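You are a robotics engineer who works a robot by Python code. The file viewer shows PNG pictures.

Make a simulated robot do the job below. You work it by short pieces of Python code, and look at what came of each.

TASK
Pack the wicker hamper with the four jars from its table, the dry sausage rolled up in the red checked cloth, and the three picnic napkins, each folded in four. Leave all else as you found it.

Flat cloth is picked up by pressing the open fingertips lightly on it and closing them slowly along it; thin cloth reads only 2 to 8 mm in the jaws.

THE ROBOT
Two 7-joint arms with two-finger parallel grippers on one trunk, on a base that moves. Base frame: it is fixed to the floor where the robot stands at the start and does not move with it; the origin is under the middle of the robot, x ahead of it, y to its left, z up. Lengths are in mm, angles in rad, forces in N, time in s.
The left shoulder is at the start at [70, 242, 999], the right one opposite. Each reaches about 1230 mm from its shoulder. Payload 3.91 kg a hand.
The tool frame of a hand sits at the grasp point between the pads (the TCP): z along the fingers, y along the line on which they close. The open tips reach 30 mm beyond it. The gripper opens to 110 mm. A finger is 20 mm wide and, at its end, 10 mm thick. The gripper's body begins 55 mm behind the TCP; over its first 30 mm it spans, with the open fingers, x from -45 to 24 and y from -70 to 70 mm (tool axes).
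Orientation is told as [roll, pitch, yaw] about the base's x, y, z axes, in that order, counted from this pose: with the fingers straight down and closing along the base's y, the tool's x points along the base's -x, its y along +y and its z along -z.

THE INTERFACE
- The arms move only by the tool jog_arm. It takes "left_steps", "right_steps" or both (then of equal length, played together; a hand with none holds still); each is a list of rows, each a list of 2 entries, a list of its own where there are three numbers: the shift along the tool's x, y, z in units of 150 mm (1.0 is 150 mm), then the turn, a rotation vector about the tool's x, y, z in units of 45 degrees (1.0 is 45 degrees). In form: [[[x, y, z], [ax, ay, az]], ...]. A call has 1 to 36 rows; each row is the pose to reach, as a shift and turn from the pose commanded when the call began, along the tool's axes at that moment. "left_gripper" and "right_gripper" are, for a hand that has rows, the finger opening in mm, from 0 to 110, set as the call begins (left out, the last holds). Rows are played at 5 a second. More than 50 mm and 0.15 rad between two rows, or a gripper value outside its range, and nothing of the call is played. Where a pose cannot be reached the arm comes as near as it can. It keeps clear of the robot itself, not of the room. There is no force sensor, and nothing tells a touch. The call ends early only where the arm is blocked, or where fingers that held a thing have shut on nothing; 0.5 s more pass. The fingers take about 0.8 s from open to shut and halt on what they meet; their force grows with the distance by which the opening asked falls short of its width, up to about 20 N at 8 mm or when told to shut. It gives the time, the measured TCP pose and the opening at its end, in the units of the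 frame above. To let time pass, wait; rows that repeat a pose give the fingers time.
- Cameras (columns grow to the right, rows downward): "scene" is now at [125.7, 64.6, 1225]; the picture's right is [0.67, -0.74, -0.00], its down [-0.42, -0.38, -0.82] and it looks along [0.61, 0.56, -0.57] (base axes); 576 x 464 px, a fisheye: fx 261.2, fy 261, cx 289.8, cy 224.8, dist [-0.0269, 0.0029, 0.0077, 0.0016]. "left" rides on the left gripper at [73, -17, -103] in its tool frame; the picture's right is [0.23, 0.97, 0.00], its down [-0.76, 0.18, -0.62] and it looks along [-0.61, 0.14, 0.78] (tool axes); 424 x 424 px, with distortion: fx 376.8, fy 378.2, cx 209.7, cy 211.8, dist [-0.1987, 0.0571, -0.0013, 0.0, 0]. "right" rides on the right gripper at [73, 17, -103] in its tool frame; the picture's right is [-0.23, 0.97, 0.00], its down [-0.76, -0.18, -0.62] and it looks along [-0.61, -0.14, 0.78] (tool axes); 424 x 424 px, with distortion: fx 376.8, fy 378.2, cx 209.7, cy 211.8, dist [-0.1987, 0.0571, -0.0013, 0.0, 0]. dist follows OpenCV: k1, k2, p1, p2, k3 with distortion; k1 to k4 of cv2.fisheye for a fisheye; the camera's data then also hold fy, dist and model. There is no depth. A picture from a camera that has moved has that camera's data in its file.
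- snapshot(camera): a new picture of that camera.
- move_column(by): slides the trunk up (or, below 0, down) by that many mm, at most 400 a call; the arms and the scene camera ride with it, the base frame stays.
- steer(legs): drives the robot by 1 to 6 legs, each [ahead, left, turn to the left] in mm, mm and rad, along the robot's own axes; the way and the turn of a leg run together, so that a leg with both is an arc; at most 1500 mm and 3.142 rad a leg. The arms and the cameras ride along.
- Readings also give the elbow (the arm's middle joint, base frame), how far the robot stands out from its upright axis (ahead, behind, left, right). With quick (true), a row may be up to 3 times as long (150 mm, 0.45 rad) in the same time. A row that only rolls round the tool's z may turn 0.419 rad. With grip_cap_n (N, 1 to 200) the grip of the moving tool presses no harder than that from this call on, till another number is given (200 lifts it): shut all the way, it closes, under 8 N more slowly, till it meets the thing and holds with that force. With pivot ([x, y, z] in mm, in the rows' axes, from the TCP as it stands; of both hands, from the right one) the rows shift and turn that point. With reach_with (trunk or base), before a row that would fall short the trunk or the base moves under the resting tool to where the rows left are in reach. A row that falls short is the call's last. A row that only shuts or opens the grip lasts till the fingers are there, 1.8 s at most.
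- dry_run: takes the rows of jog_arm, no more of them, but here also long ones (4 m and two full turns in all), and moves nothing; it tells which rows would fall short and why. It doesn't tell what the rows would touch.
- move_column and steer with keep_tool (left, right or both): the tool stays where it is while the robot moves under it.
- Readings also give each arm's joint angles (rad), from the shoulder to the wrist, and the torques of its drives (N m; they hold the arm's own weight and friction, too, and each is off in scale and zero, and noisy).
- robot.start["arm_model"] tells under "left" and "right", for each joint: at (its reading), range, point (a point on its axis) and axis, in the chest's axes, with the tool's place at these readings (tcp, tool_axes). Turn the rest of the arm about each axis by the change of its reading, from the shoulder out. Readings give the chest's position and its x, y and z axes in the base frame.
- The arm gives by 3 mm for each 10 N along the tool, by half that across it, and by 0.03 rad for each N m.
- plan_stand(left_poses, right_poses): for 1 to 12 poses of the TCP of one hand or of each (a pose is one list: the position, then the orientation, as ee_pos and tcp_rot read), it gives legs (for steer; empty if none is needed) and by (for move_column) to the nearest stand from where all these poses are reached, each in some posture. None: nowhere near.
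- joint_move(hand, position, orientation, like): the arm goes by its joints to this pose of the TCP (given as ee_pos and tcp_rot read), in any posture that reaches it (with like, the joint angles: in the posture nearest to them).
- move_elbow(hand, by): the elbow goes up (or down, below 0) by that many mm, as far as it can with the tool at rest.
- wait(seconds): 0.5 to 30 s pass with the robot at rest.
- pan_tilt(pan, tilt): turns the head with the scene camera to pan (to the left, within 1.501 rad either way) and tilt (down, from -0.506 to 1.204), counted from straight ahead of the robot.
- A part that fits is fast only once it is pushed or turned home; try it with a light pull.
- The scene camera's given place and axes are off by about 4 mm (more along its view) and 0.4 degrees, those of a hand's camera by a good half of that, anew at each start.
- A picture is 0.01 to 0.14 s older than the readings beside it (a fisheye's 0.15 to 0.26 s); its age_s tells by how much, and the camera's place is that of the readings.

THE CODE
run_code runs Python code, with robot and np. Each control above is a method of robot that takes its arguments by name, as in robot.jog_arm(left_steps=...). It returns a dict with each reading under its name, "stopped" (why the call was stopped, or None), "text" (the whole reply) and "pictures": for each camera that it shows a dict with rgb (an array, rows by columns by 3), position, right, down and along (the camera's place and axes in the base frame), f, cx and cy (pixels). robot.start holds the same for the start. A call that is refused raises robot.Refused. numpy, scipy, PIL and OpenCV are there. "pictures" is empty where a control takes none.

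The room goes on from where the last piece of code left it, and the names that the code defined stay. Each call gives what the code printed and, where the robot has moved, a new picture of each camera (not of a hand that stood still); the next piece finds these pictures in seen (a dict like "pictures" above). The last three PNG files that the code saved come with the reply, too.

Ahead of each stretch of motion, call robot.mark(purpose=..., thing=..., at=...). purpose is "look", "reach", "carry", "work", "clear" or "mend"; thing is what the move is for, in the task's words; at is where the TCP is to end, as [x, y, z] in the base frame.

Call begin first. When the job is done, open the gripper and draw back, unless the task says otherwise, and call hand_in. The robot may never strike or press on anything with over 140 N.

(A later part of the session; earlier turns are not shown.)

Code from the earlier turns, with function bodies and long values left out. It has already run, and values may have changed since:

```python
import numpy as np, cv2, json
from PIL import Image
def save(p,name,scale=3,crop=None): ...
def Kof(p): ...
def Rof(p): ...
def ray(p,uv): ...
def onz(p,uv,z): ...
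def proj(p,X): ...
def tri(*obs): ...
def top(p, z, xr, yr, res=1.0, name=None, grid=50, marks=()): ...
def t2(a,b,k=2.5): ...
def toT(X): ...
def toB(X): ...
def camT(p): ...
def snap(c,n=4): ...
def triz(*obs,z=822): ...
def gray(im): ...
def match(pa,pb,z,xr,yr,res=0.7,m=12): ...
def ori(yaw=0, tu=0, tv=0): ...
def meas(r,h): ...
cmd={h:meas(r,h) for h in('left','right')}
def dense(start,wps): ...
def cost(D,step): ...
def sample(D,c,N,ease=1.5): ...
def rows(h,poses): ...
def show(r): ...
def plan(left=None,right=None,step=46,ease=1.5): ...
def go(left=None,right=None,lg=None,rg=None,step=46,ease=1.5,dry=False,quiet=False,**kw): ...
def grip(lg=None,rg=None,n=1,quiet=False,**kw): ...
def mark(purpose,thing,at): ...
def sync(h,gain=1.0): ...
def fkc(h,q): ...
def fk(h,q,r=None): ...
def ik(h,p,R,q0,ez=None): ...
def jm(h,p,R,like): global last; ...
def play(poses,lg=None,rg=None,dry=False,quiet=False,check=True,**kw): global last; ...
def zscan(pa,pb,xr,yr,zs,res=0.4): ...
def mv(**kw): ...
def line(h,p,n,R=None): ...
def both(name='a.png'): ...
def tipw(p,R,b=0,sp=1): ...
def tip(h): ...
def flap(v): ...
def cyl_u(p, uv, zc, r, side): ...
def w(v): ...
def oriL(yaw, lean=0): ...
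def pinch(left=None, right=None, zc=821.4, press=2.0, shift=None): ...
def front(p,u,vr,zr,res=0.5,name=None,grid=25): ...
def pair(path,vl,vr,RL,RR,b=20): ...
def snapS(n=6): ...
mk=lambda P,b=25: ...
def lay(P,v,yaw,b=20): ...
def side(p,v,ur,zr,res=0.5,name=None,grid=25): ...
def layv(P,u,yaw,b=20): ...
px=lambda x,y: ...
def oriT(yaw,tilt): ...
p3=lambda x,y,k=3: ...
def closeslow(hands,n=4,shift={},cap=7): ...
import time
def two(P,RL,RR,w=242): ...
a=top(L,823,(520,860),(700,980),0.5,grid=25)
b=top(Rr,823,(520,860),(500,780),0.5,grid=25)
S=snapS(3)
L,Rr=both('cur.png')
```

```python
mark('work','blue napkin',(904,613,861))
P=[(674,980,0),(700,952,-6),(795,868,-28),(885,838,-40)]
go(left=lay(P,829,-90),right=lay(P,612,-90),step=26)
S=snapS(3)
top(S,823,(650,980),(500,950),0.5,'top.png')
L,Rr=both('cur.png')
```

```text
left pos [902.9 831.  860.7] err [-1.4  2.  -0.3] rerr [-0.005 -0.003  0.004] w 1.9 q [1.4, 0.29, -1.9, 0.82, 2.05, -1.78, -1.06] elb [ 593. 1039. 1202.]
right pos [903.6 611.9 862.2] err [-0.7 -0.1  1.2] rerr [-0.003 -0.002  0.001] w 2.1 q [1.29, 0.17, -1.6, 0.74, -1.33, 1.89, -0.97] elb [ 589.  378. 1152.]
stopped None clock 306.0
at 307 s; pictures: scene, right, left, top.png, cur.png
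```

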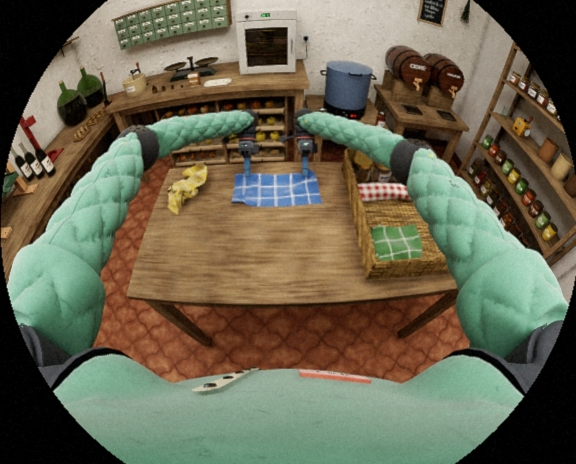

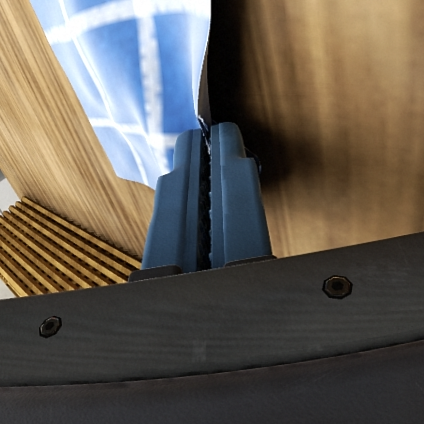

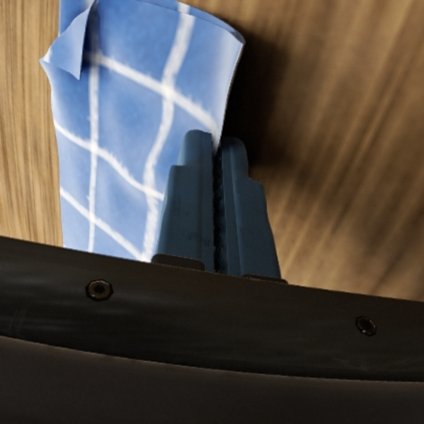

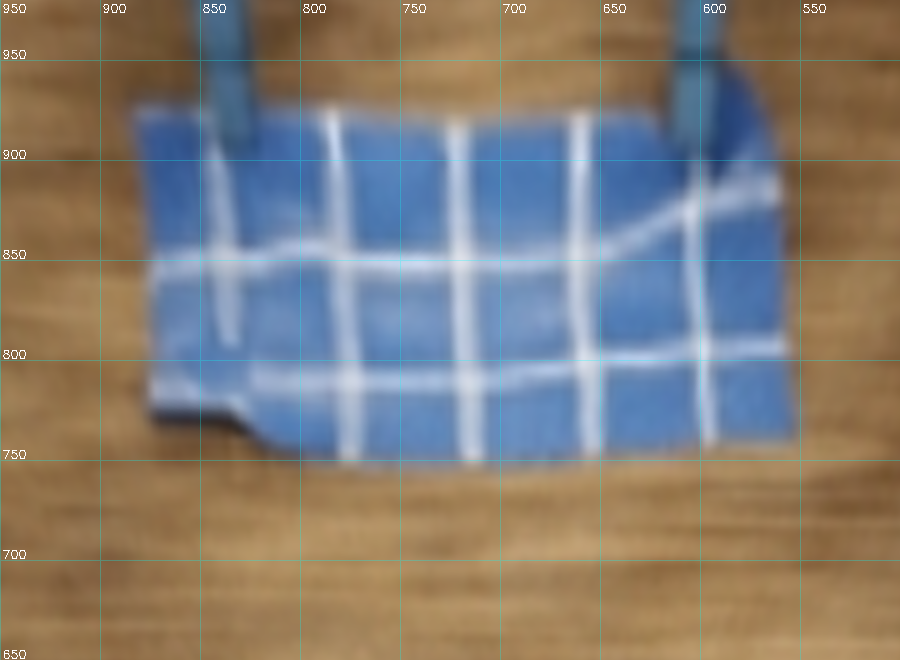

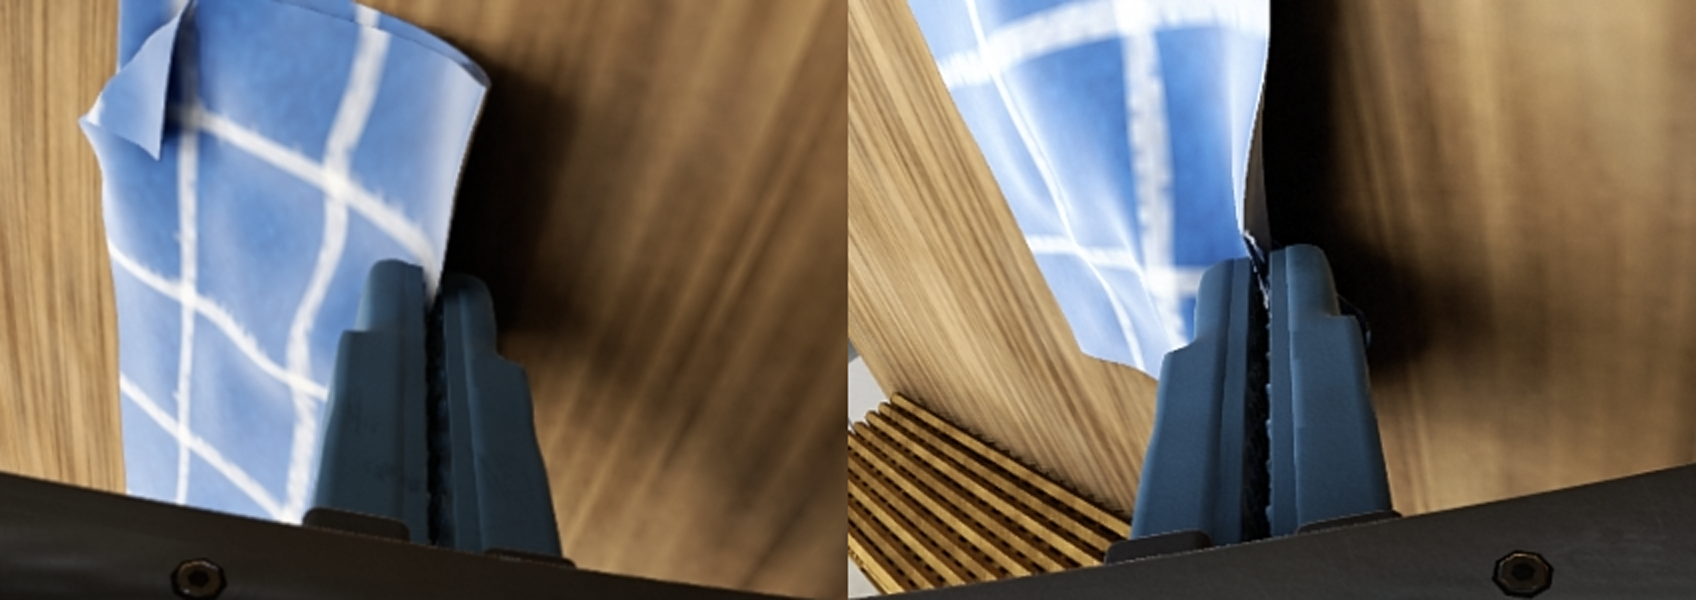

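```python
mark('clear','blue napkin',(885,716,925))
grip(lg=14,rg=14,quiet=True)
Rt=ori(-90,-40); ax=Rt[:,2]
pl=tip('left')-50*ax; pr=tip('right')-50*ax
go(left=[tipw(pl,Rt,0,0.7)],right=[tipw(pr,Rt,0,0.7)],quiet=True)
mark('reach','blue napkin',(885,716,925))
go(left=[tipw((900,930,990),ori(-50,-10),50),tipw((810,1075,1010),ori(0))],right=[tipw((900,680,920),ori(-140,-10),30),tipw((885,716,895),ori(-182))],lg=36,rg=64)
S=snapS(3)
top(S,823,(650,980),(500,950),0.5,'top.png')
Rr=snap('right',2); L=snap('left',2)
top(Rr,824,(700,960),(540,900),0.4,'top2.png',grid=25)
save(L,'l.png',3,(0,0,424,300))
```

```text
left pos [ 808.9 1076.6 1039.5] err [-1.1  1.6 -0.5] rerr [-0.005 -0.     0.006] w 35.9 q [1.89, 0.96, -2.12, 1.7, 1.72, -1.25, 0.68] elb [ 400. 1344. 1386.]
right pos [884.4 715.5 924.5] err [-0.6 -0.5 -0.5] rerr [ 0.002 -0.    -0.004] w 64.0 q [1.44, 0.3, -1.7, 1.33, -1.66, 1.37, 1.08] elb [ 593.  309. 1223.]
stopped None clock 311.5
at 311 s; pictures: scene, right, left, top.png, top2.png, l.png
```

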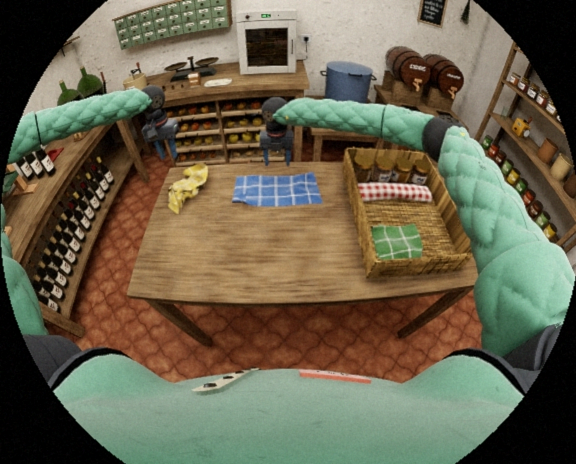

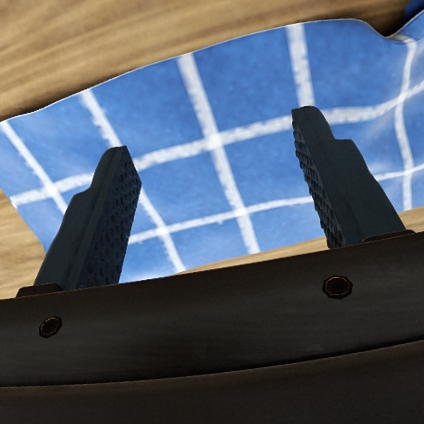

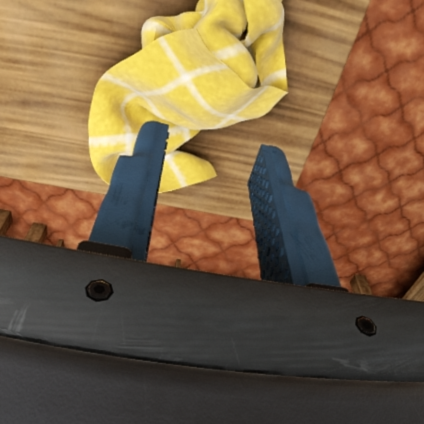

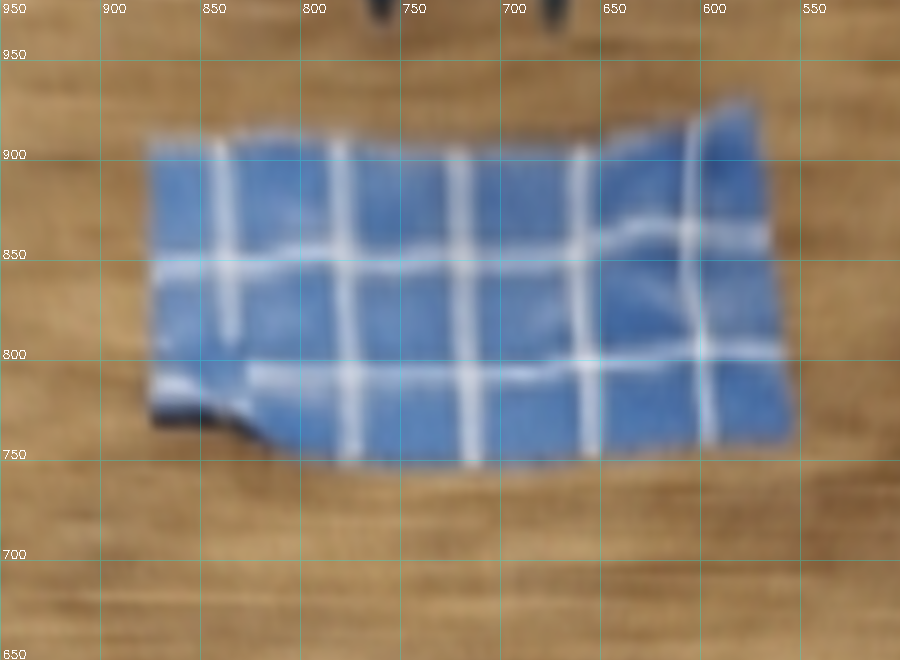

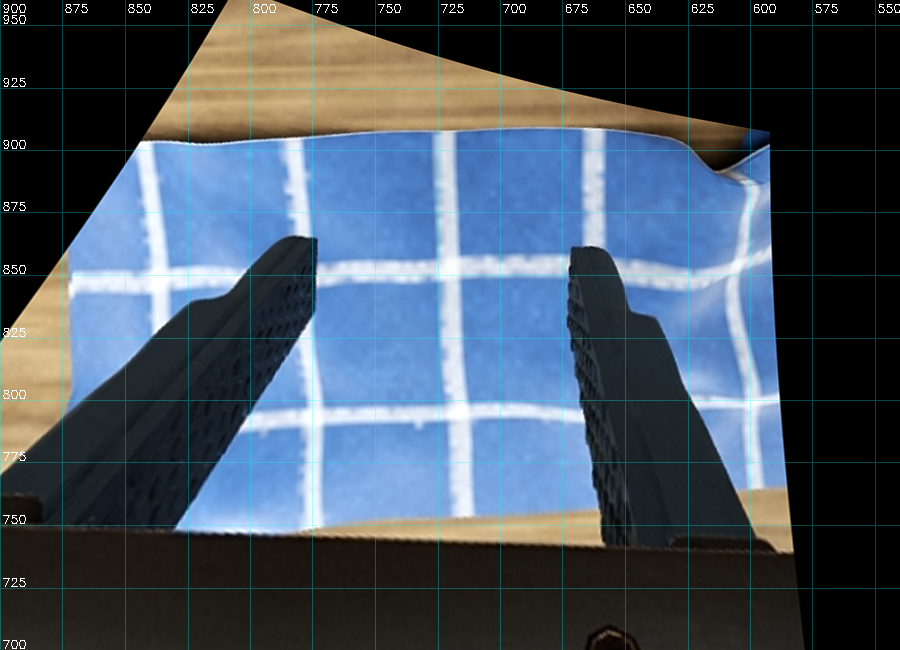

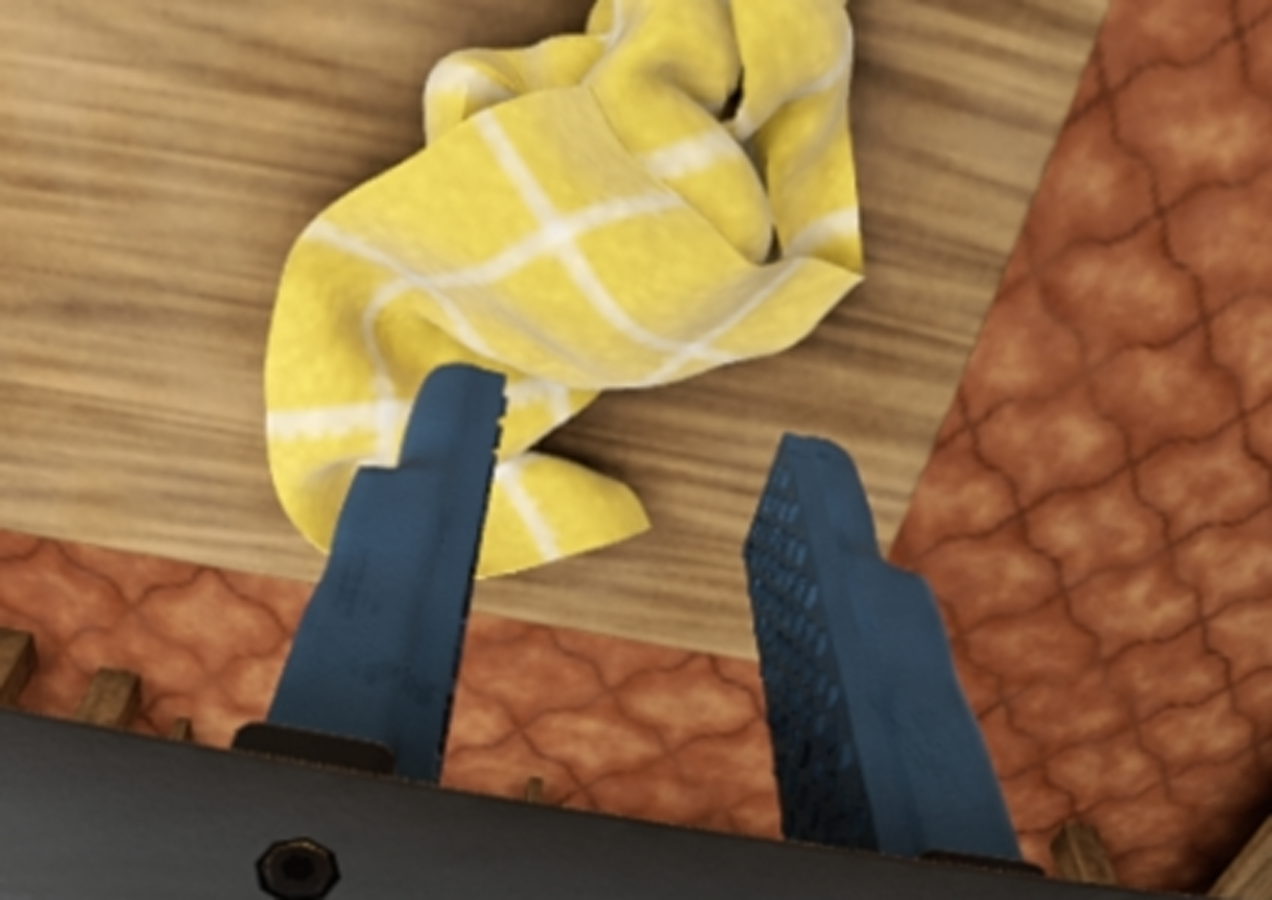

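```python
mark('work','blue napkin',(901,719.5,850))
Rk=ori(-178)
go(**pinch(right=((901,719.5),Rk),zc=822),quiet=True)
closeslow(['right'],n=5)
Rr=snap('right',2); save(Rr,'r.png',3,(0,0,424,300))
S=snapS(3)
top(S,823,(650,980),(500,950),0.5,'top.png');
```

```text
left pos [ 808.7 1076.8 1039.4] err [-1.3  1.8 -0.6] rerr [-0.005  0.002  0.004] w 35.9 q [1.89, 0.96, -2.12, 1.7, 1.72, -1.25, 0.68] elb [ 400. 1344. 1386.]
right pos [900.7 719.4 851.2] err [-0.3 -0.1  1.2] rerr [-0.005 -0.002  0.001] w 2.1 q [1.36, 0.25, -1.72, 1.2, -1.7, 1.31, 0.95] elb [ 591.  337. 1184.]
stopped None clock 319.1
at 319 s; pictures: scene, right, r.png, top.png
```

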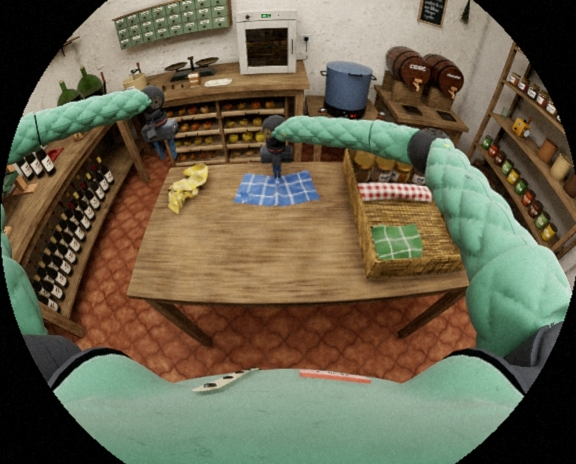

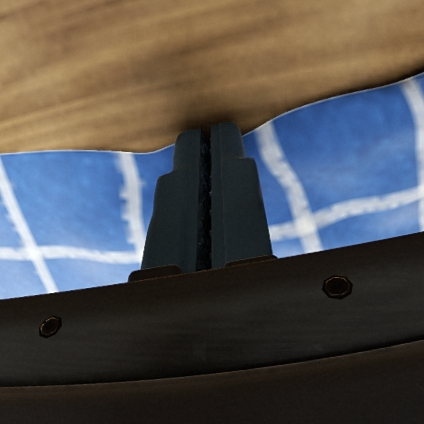

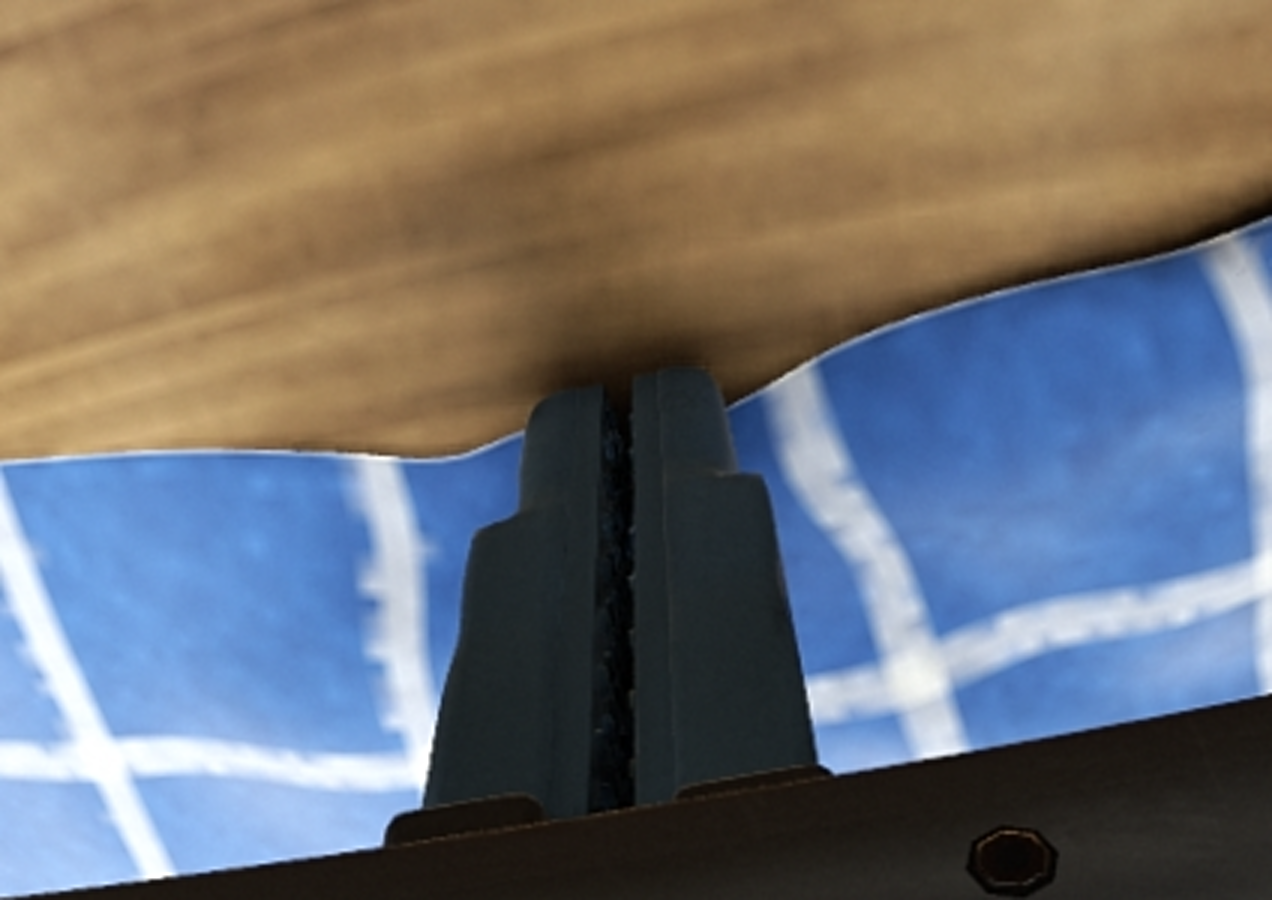

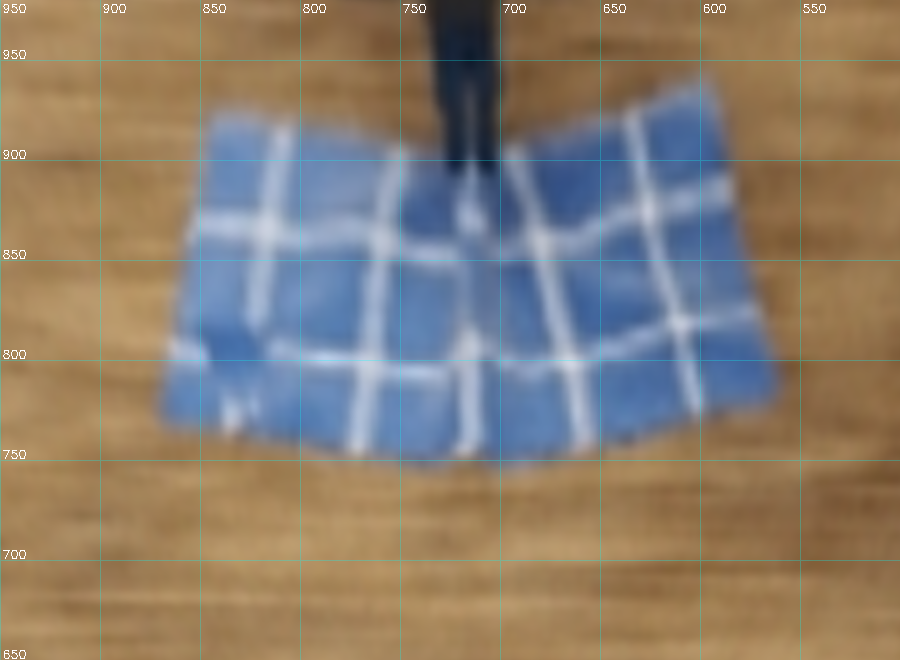

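```python
mark('work','blue napkin',(836,718.5,853))
p=cmd['right'][0]
play({'right':line('right',p+[0,0,5],1)},quiet=True,check=False)
go(right=[((899,719.5,880),Rk,10,0.5),((838,718.5,880),Rk,10,0.7),((836,718.5,853),Rk,0,0.4)],rg=48,quiet=True)
Rr=snap('right',2); save(Rr,'r0.png',2,(0,0,424,300))
closeslow(['right'],n=4)
go(right=[((836,718.5,910),Rk,0,0.6)])
Rr=snap('right',2); save(Rr,'r.png',2,(0,0,424,300))
S=snapS(3)
save(S,'s.png',8,(220,150,340,225))
```

```text
left pos [ 808.6 1076.9 1039.6] err [-1.4  1.9 -0.4] rerr [-0.005  0.002  0.004] w 35.9 q [1.89, 0.96, -2.12, 1.7, 1.72, -1.25, 0.68] elb [ 399. 1344. 1386.]
right pos [836.9 717.8 853. ] err [ 0.9 -0.7  0. ] rerr [-0.002  0.004  0.001] w 2.7 q [1.36, 0.32, -1.74, 1.41, -1.74, 1.31, 1.09] elb [ 583.  298. 1185.]
stopped None clock 326.7
left pos [ 808.7 1076.7 1039.5] err [-1.3  1.7 -0.5] rerr [-0.005  0.002  0.004] w 35.9 q [1.89, 0.96, -2.12, 1.7, 1.72, -1.25, 0.68] elb [ 400. 1344. 1386.]
right pos [836.2 718.2 910. ] err [ 0.2 -0.3  0. ] rerr [-0.003  0.004  0.001] w 2.7 q [1.43, 0.34, -1.72, 1.46, -1.7, 1.36, 1.1] elb [ 586.  289. 1218.]
stopped None clock 327.9
at 328 s; pictures: scene, right, r0.png, r.png, s.png
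```

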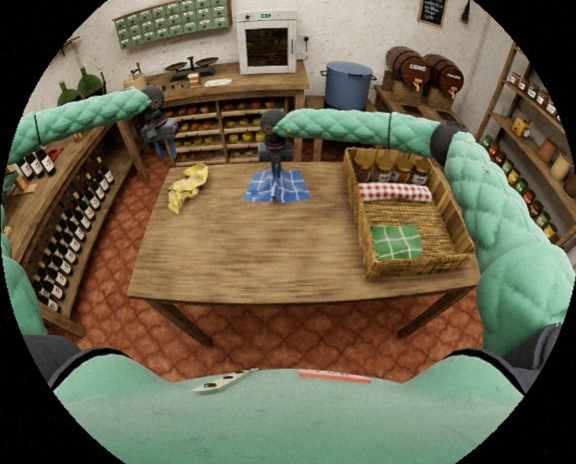

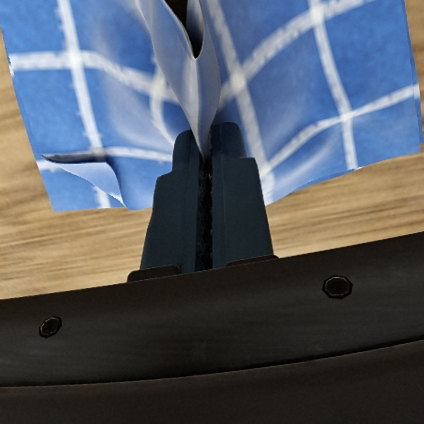

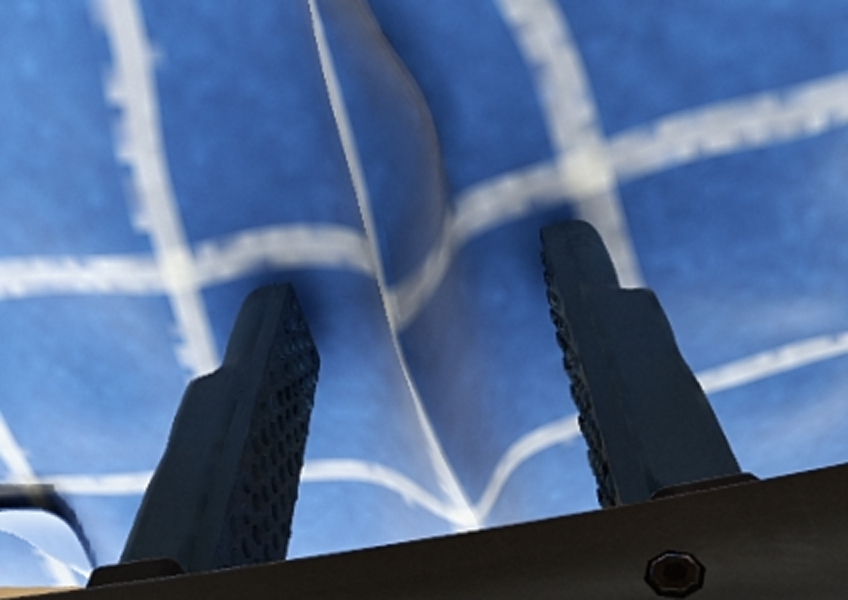

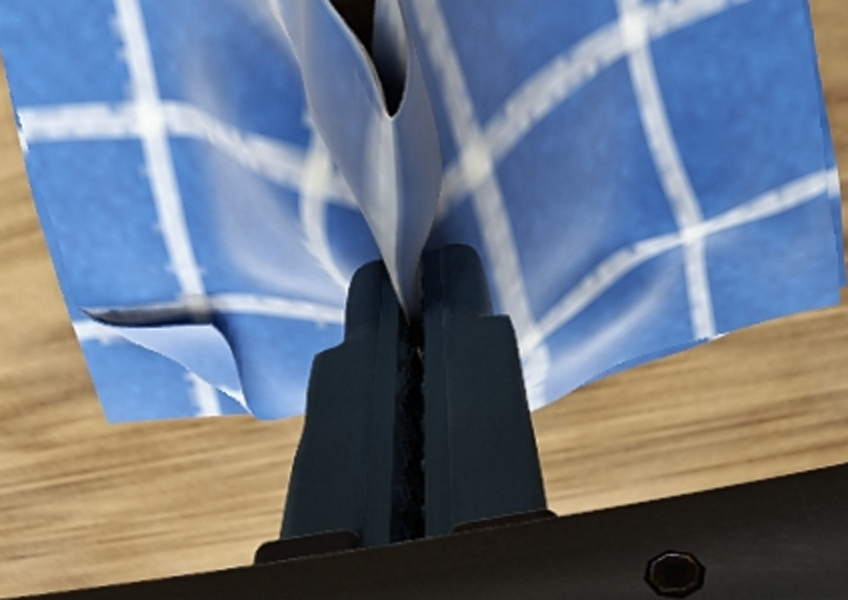

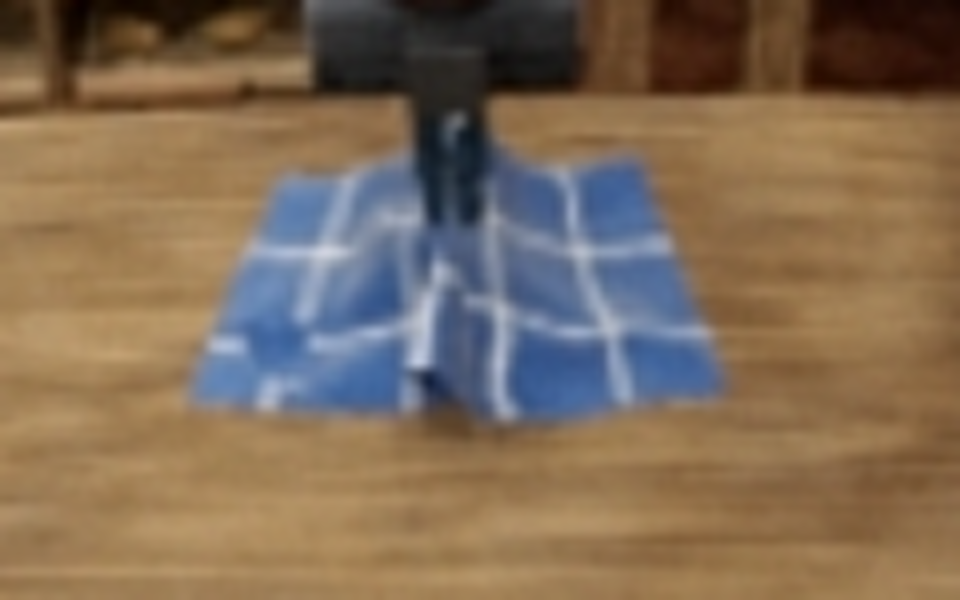

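```python
mark('carry','blue napkin',(700,330,1135))
go(right=[((836,718.5,1060),Rk,50,0.8),((800,600,1140),ori(-160),60),((700,330,1135),ori(-110))],step=40)
time.sleep(1.5)
Rr=snap('right',2); save(Rr,'r.png',3,(0,0,424,300))
S=snapS(4)
save(S,'s.png',6,(320,100,480,290))
```

```text
left pos [ 808.5 1075.4 1040.1] err [-1.5  0.4  0.1] rerr [-0.005  0.002  0.004] w 35.9 q [1.89, 0.96, -2.13, 1.7, 1.72, -1.25, 0.67] elb [ 400. 1344. 1384.]
right pos [ 699.3  330.1 1136.1] err [-0.7  0.1  1.1] rerr [-0.004  0.004  0.001] w 2.7 q [1.64, 1.11, -1.58, 2.0, -1.53, 1.6, -0.34] elb [ 344.  -32. 1315.]
stopped None clock 332.4
at 333 s; pictures: scene, right, r.png, s.png
```

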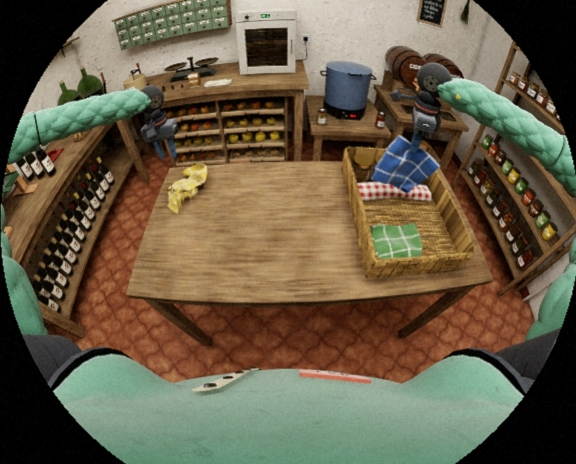

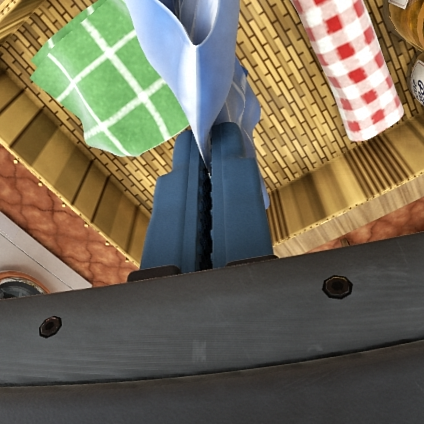

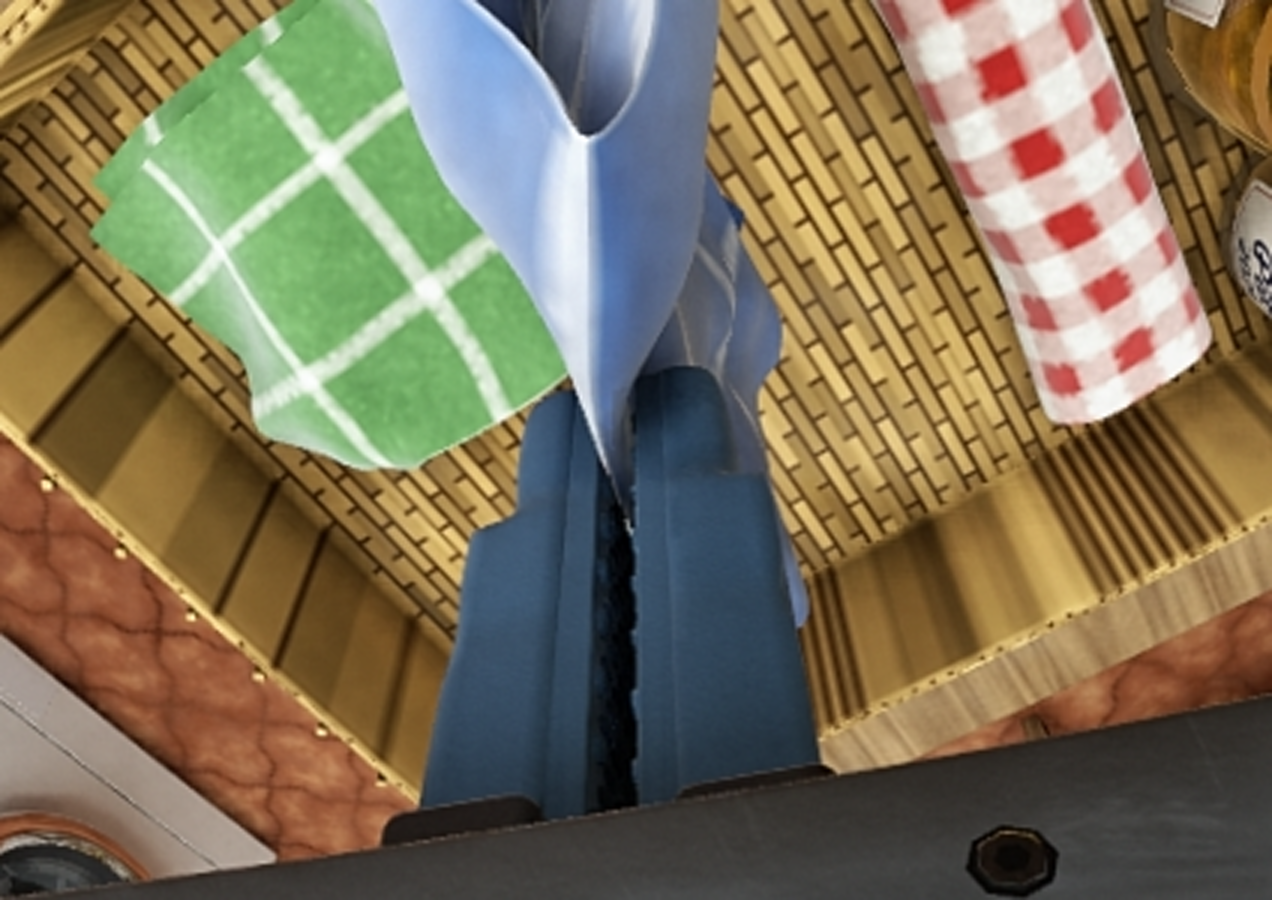

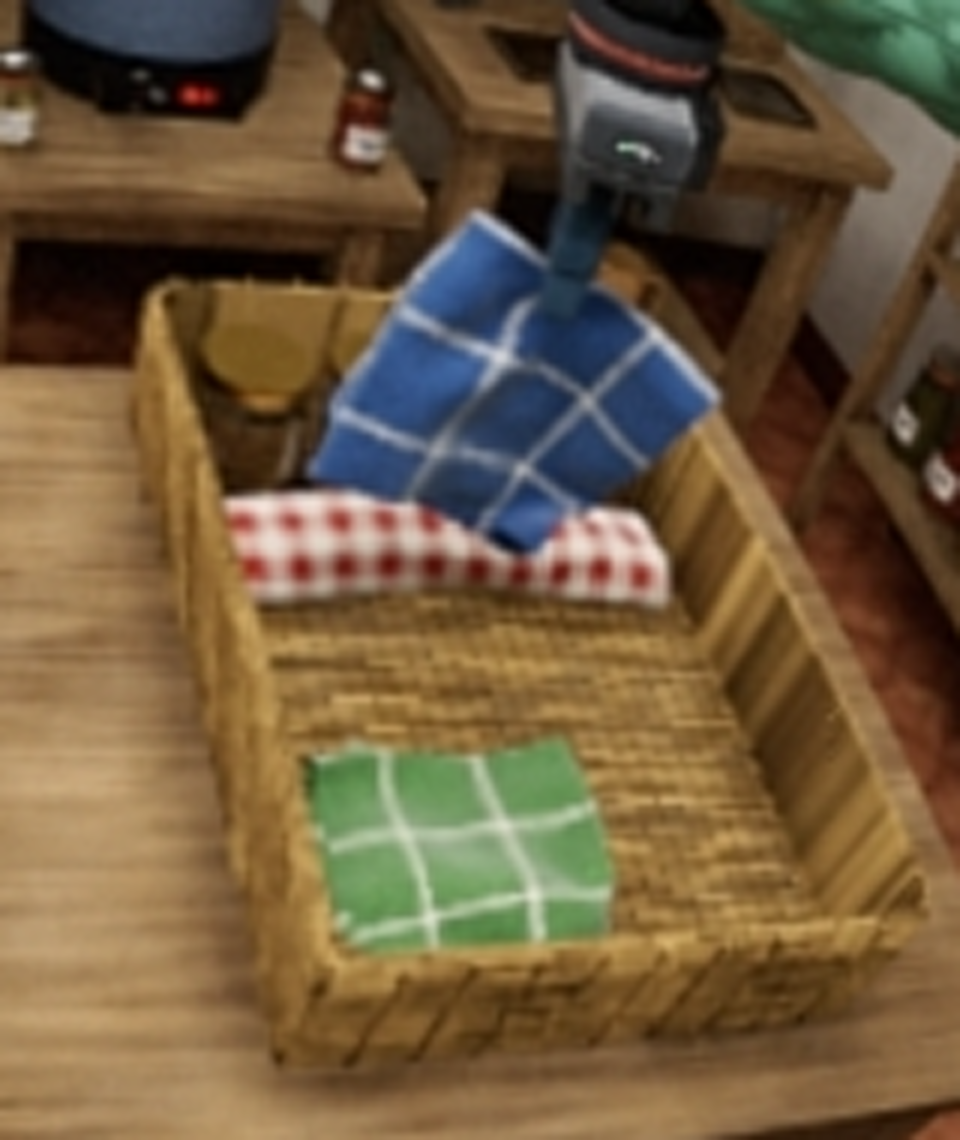

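```python
def onplane(p,uv,P0,n):
    d=ray(p,uv)[0]; o=np.array(p['position']); return o+d*np.dot(P0-o,n)/np.dot(d,n)
Rk=cmd['right'][1]; T=tip('right')
for nm,(x,y) in dict(foldtop=(478,210),opentop=(722,398),openbot=(532,552),foldbot=(308,470),tip=(560,312)).items():
    uv=(320+(x+.5)/6-.5,100+(y+.5)/6-.5)
    for off in (0,-20):
        X=onplane(S,uv,T+off*Rk[:,1],Rk[:,1]); print(nm,off,(Rk.T@(X-T)).round(),end='   ')
    print()
print(tri((Rr,p3(587,137)),(S,(320+478/6,100+210/6))), T)
top(Rr,830,(470,700),(180,460),0.35,'top.png',grid=25);
```

```text
foldtop 0 [ 41.  -0. -42.]   foldtop -20 [ 44. -20. -53.]   
opentop 0 [-104.   -0.   17.]   opentop -20 [-97. -20.   5.]   
openbot 0 [-44.  -0. 148.]   openbot -20 [-39. -20. 131.]   
foldbot 0 [ 86.  -0. 136.]   foldbot -20 [ 87. -20. 119.]   
tip 0 [-11.  -0.  -1.]   tip -20 [ -7. -20. -13.]   
(array([ 722.7,  368.1, 1140.3]), [5.4, 5.4]) [ 700.  330. 1105.]
at 333 s; pictures: top.png
```

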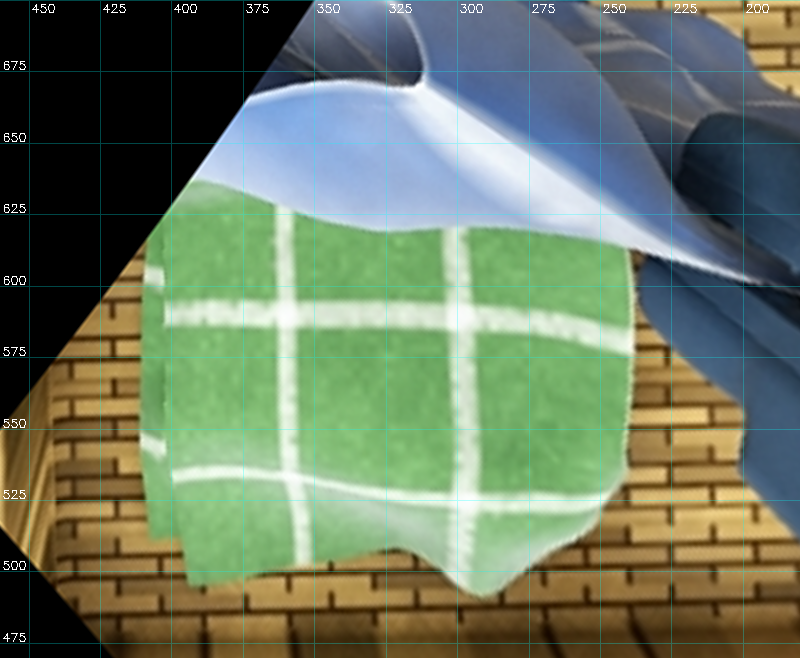

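```python
Y=-198
mark('carry','blue napkin',(707,273,867))
go(right=[tipw((675,185,1085),oriT(Y+15,0),30,1.3),tipw((667,160,1015),oriT(Y,0),25),tipw((659,128,982),oriT(Y,0),0,0.7)],step=36,quiet=True)
time.sleep(0.8)
Rr=snap('right',2); save(Rr,'r.png',2,(0,0,424,300))
S=snapS(3)
save(S,'s.png',6,(320,130,480,290))
```

```text
at 337 s; pictures: scene, right, r.png, s.png
```

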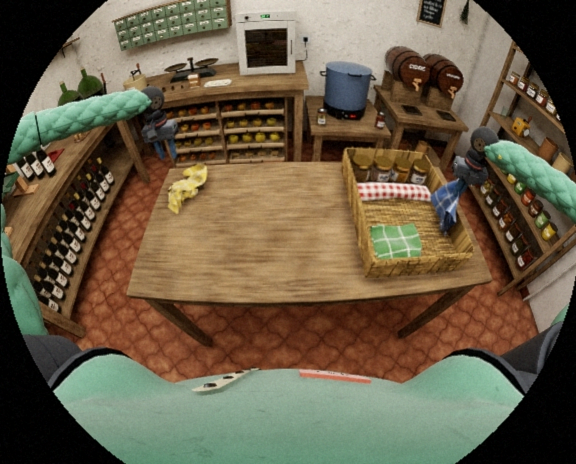

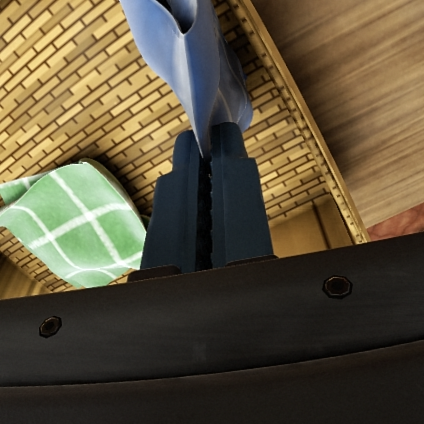

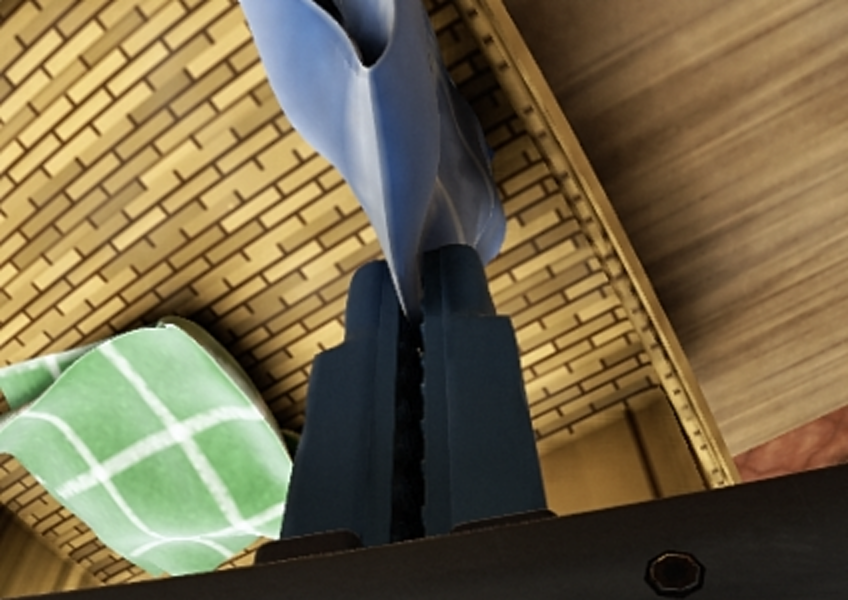

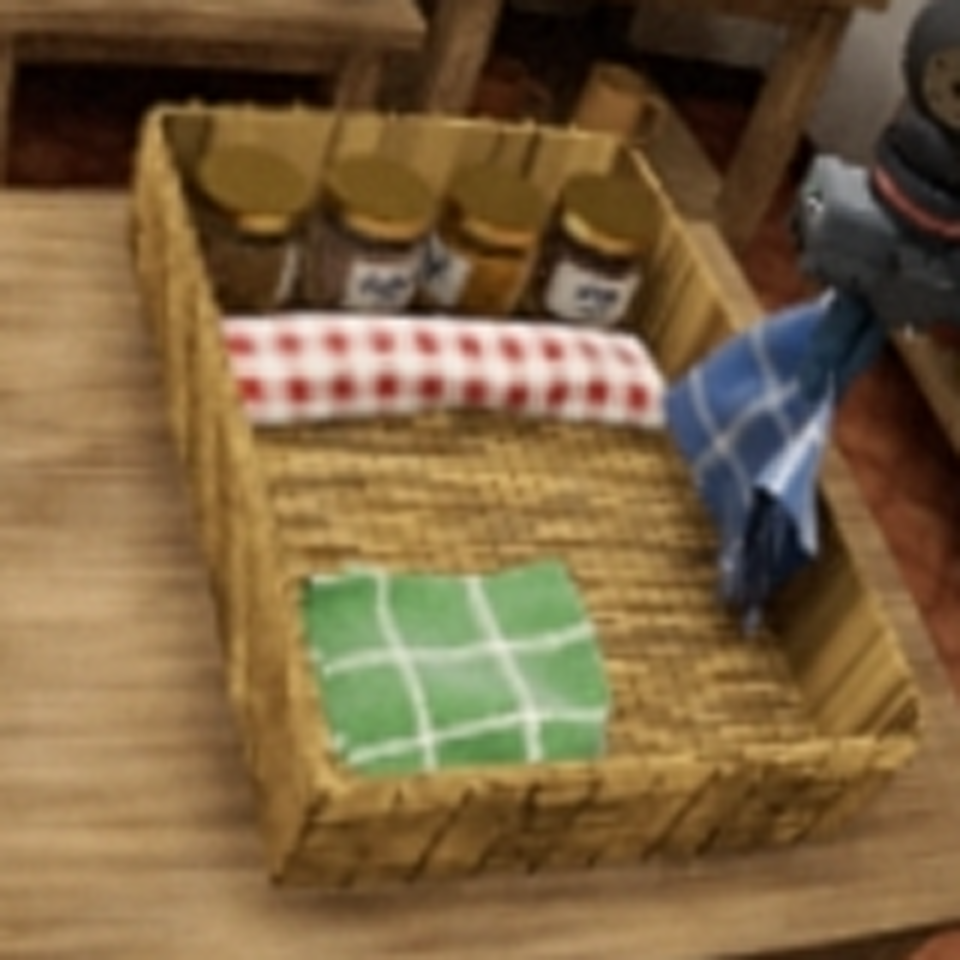

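```python
go(right=[tipw((666,150,950),oriT(Y,6),20),tipw((693,232,884),oriT(Y,26),20),tipw((703,264,846),oriT(Y,38))],step=22)
Rr=snap('right',2); save(Rr,'r.png',2,(0,0,424,300))
S=snapS(3)
save(S,'s.png',6,(320,130,480,290))
```

```text
left pos [ 808.5 1076.3 1039.8] err [-1.5  1.3 -0.2] rerr [-0.005  0.002  0.004] w 35.9 q [1.89, 0.96, -2.13, 1.7, 1.72, -1.25, 0.67] elb [ 399. 1344. 1385.]
right pos [708.4 281.3 869.7] err [-0.3 -0.3  0.1] rerr [-0.005 -0.002  0.001] w 2.5 q [1.42, 0.87, -1.9, 1.77, -1.96, 1.8, 1.29] elb [ 440.   44. 1231.]
stopped None clock 340.9
at 341 s; pictures: scene, right, r.png, s.png
```

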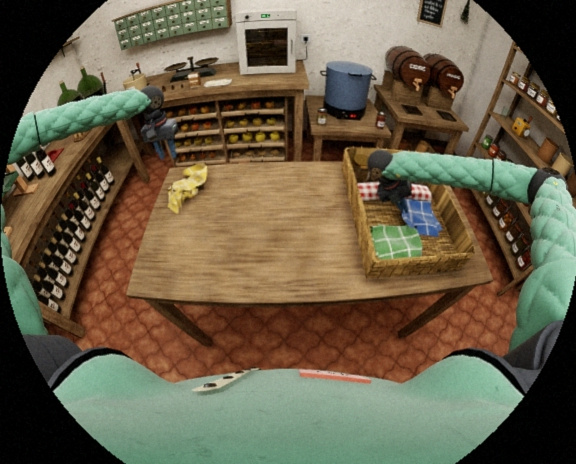

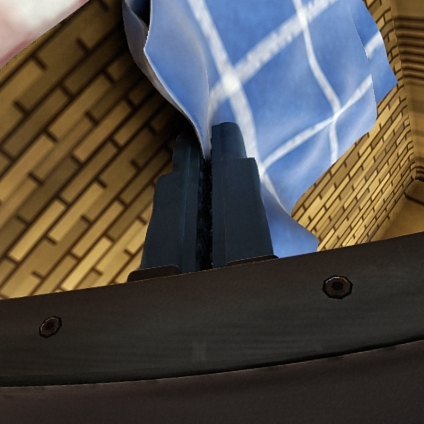

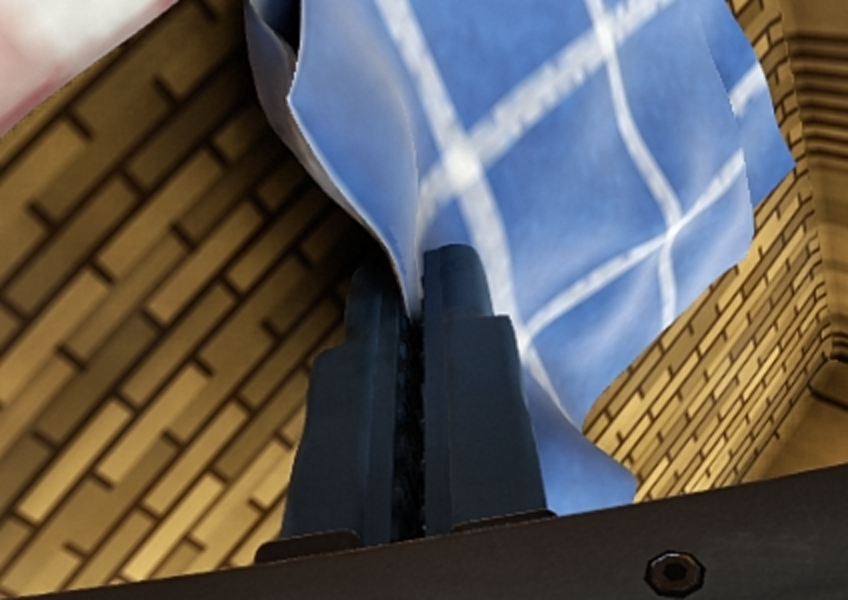

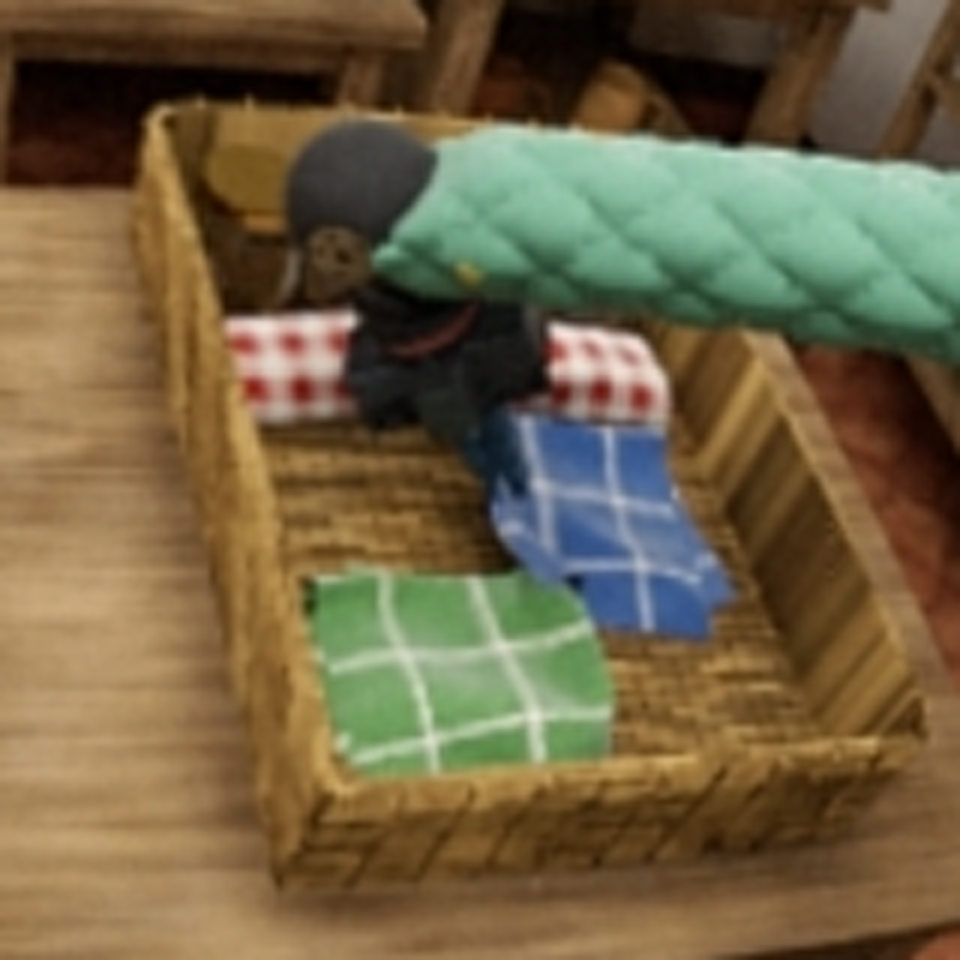

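```python
S=snapS(8)
top(S,832,(480,800),(90,460),0.35,'top.png',grid=50)
save(S,'s.png',14,(385,190,450,250))
top(Rr,832,(540,800),(90,330),0.3,'top2.png',grid=25);
```

```text
at 341 s; pictures: top.png, s.png, top2.png
```

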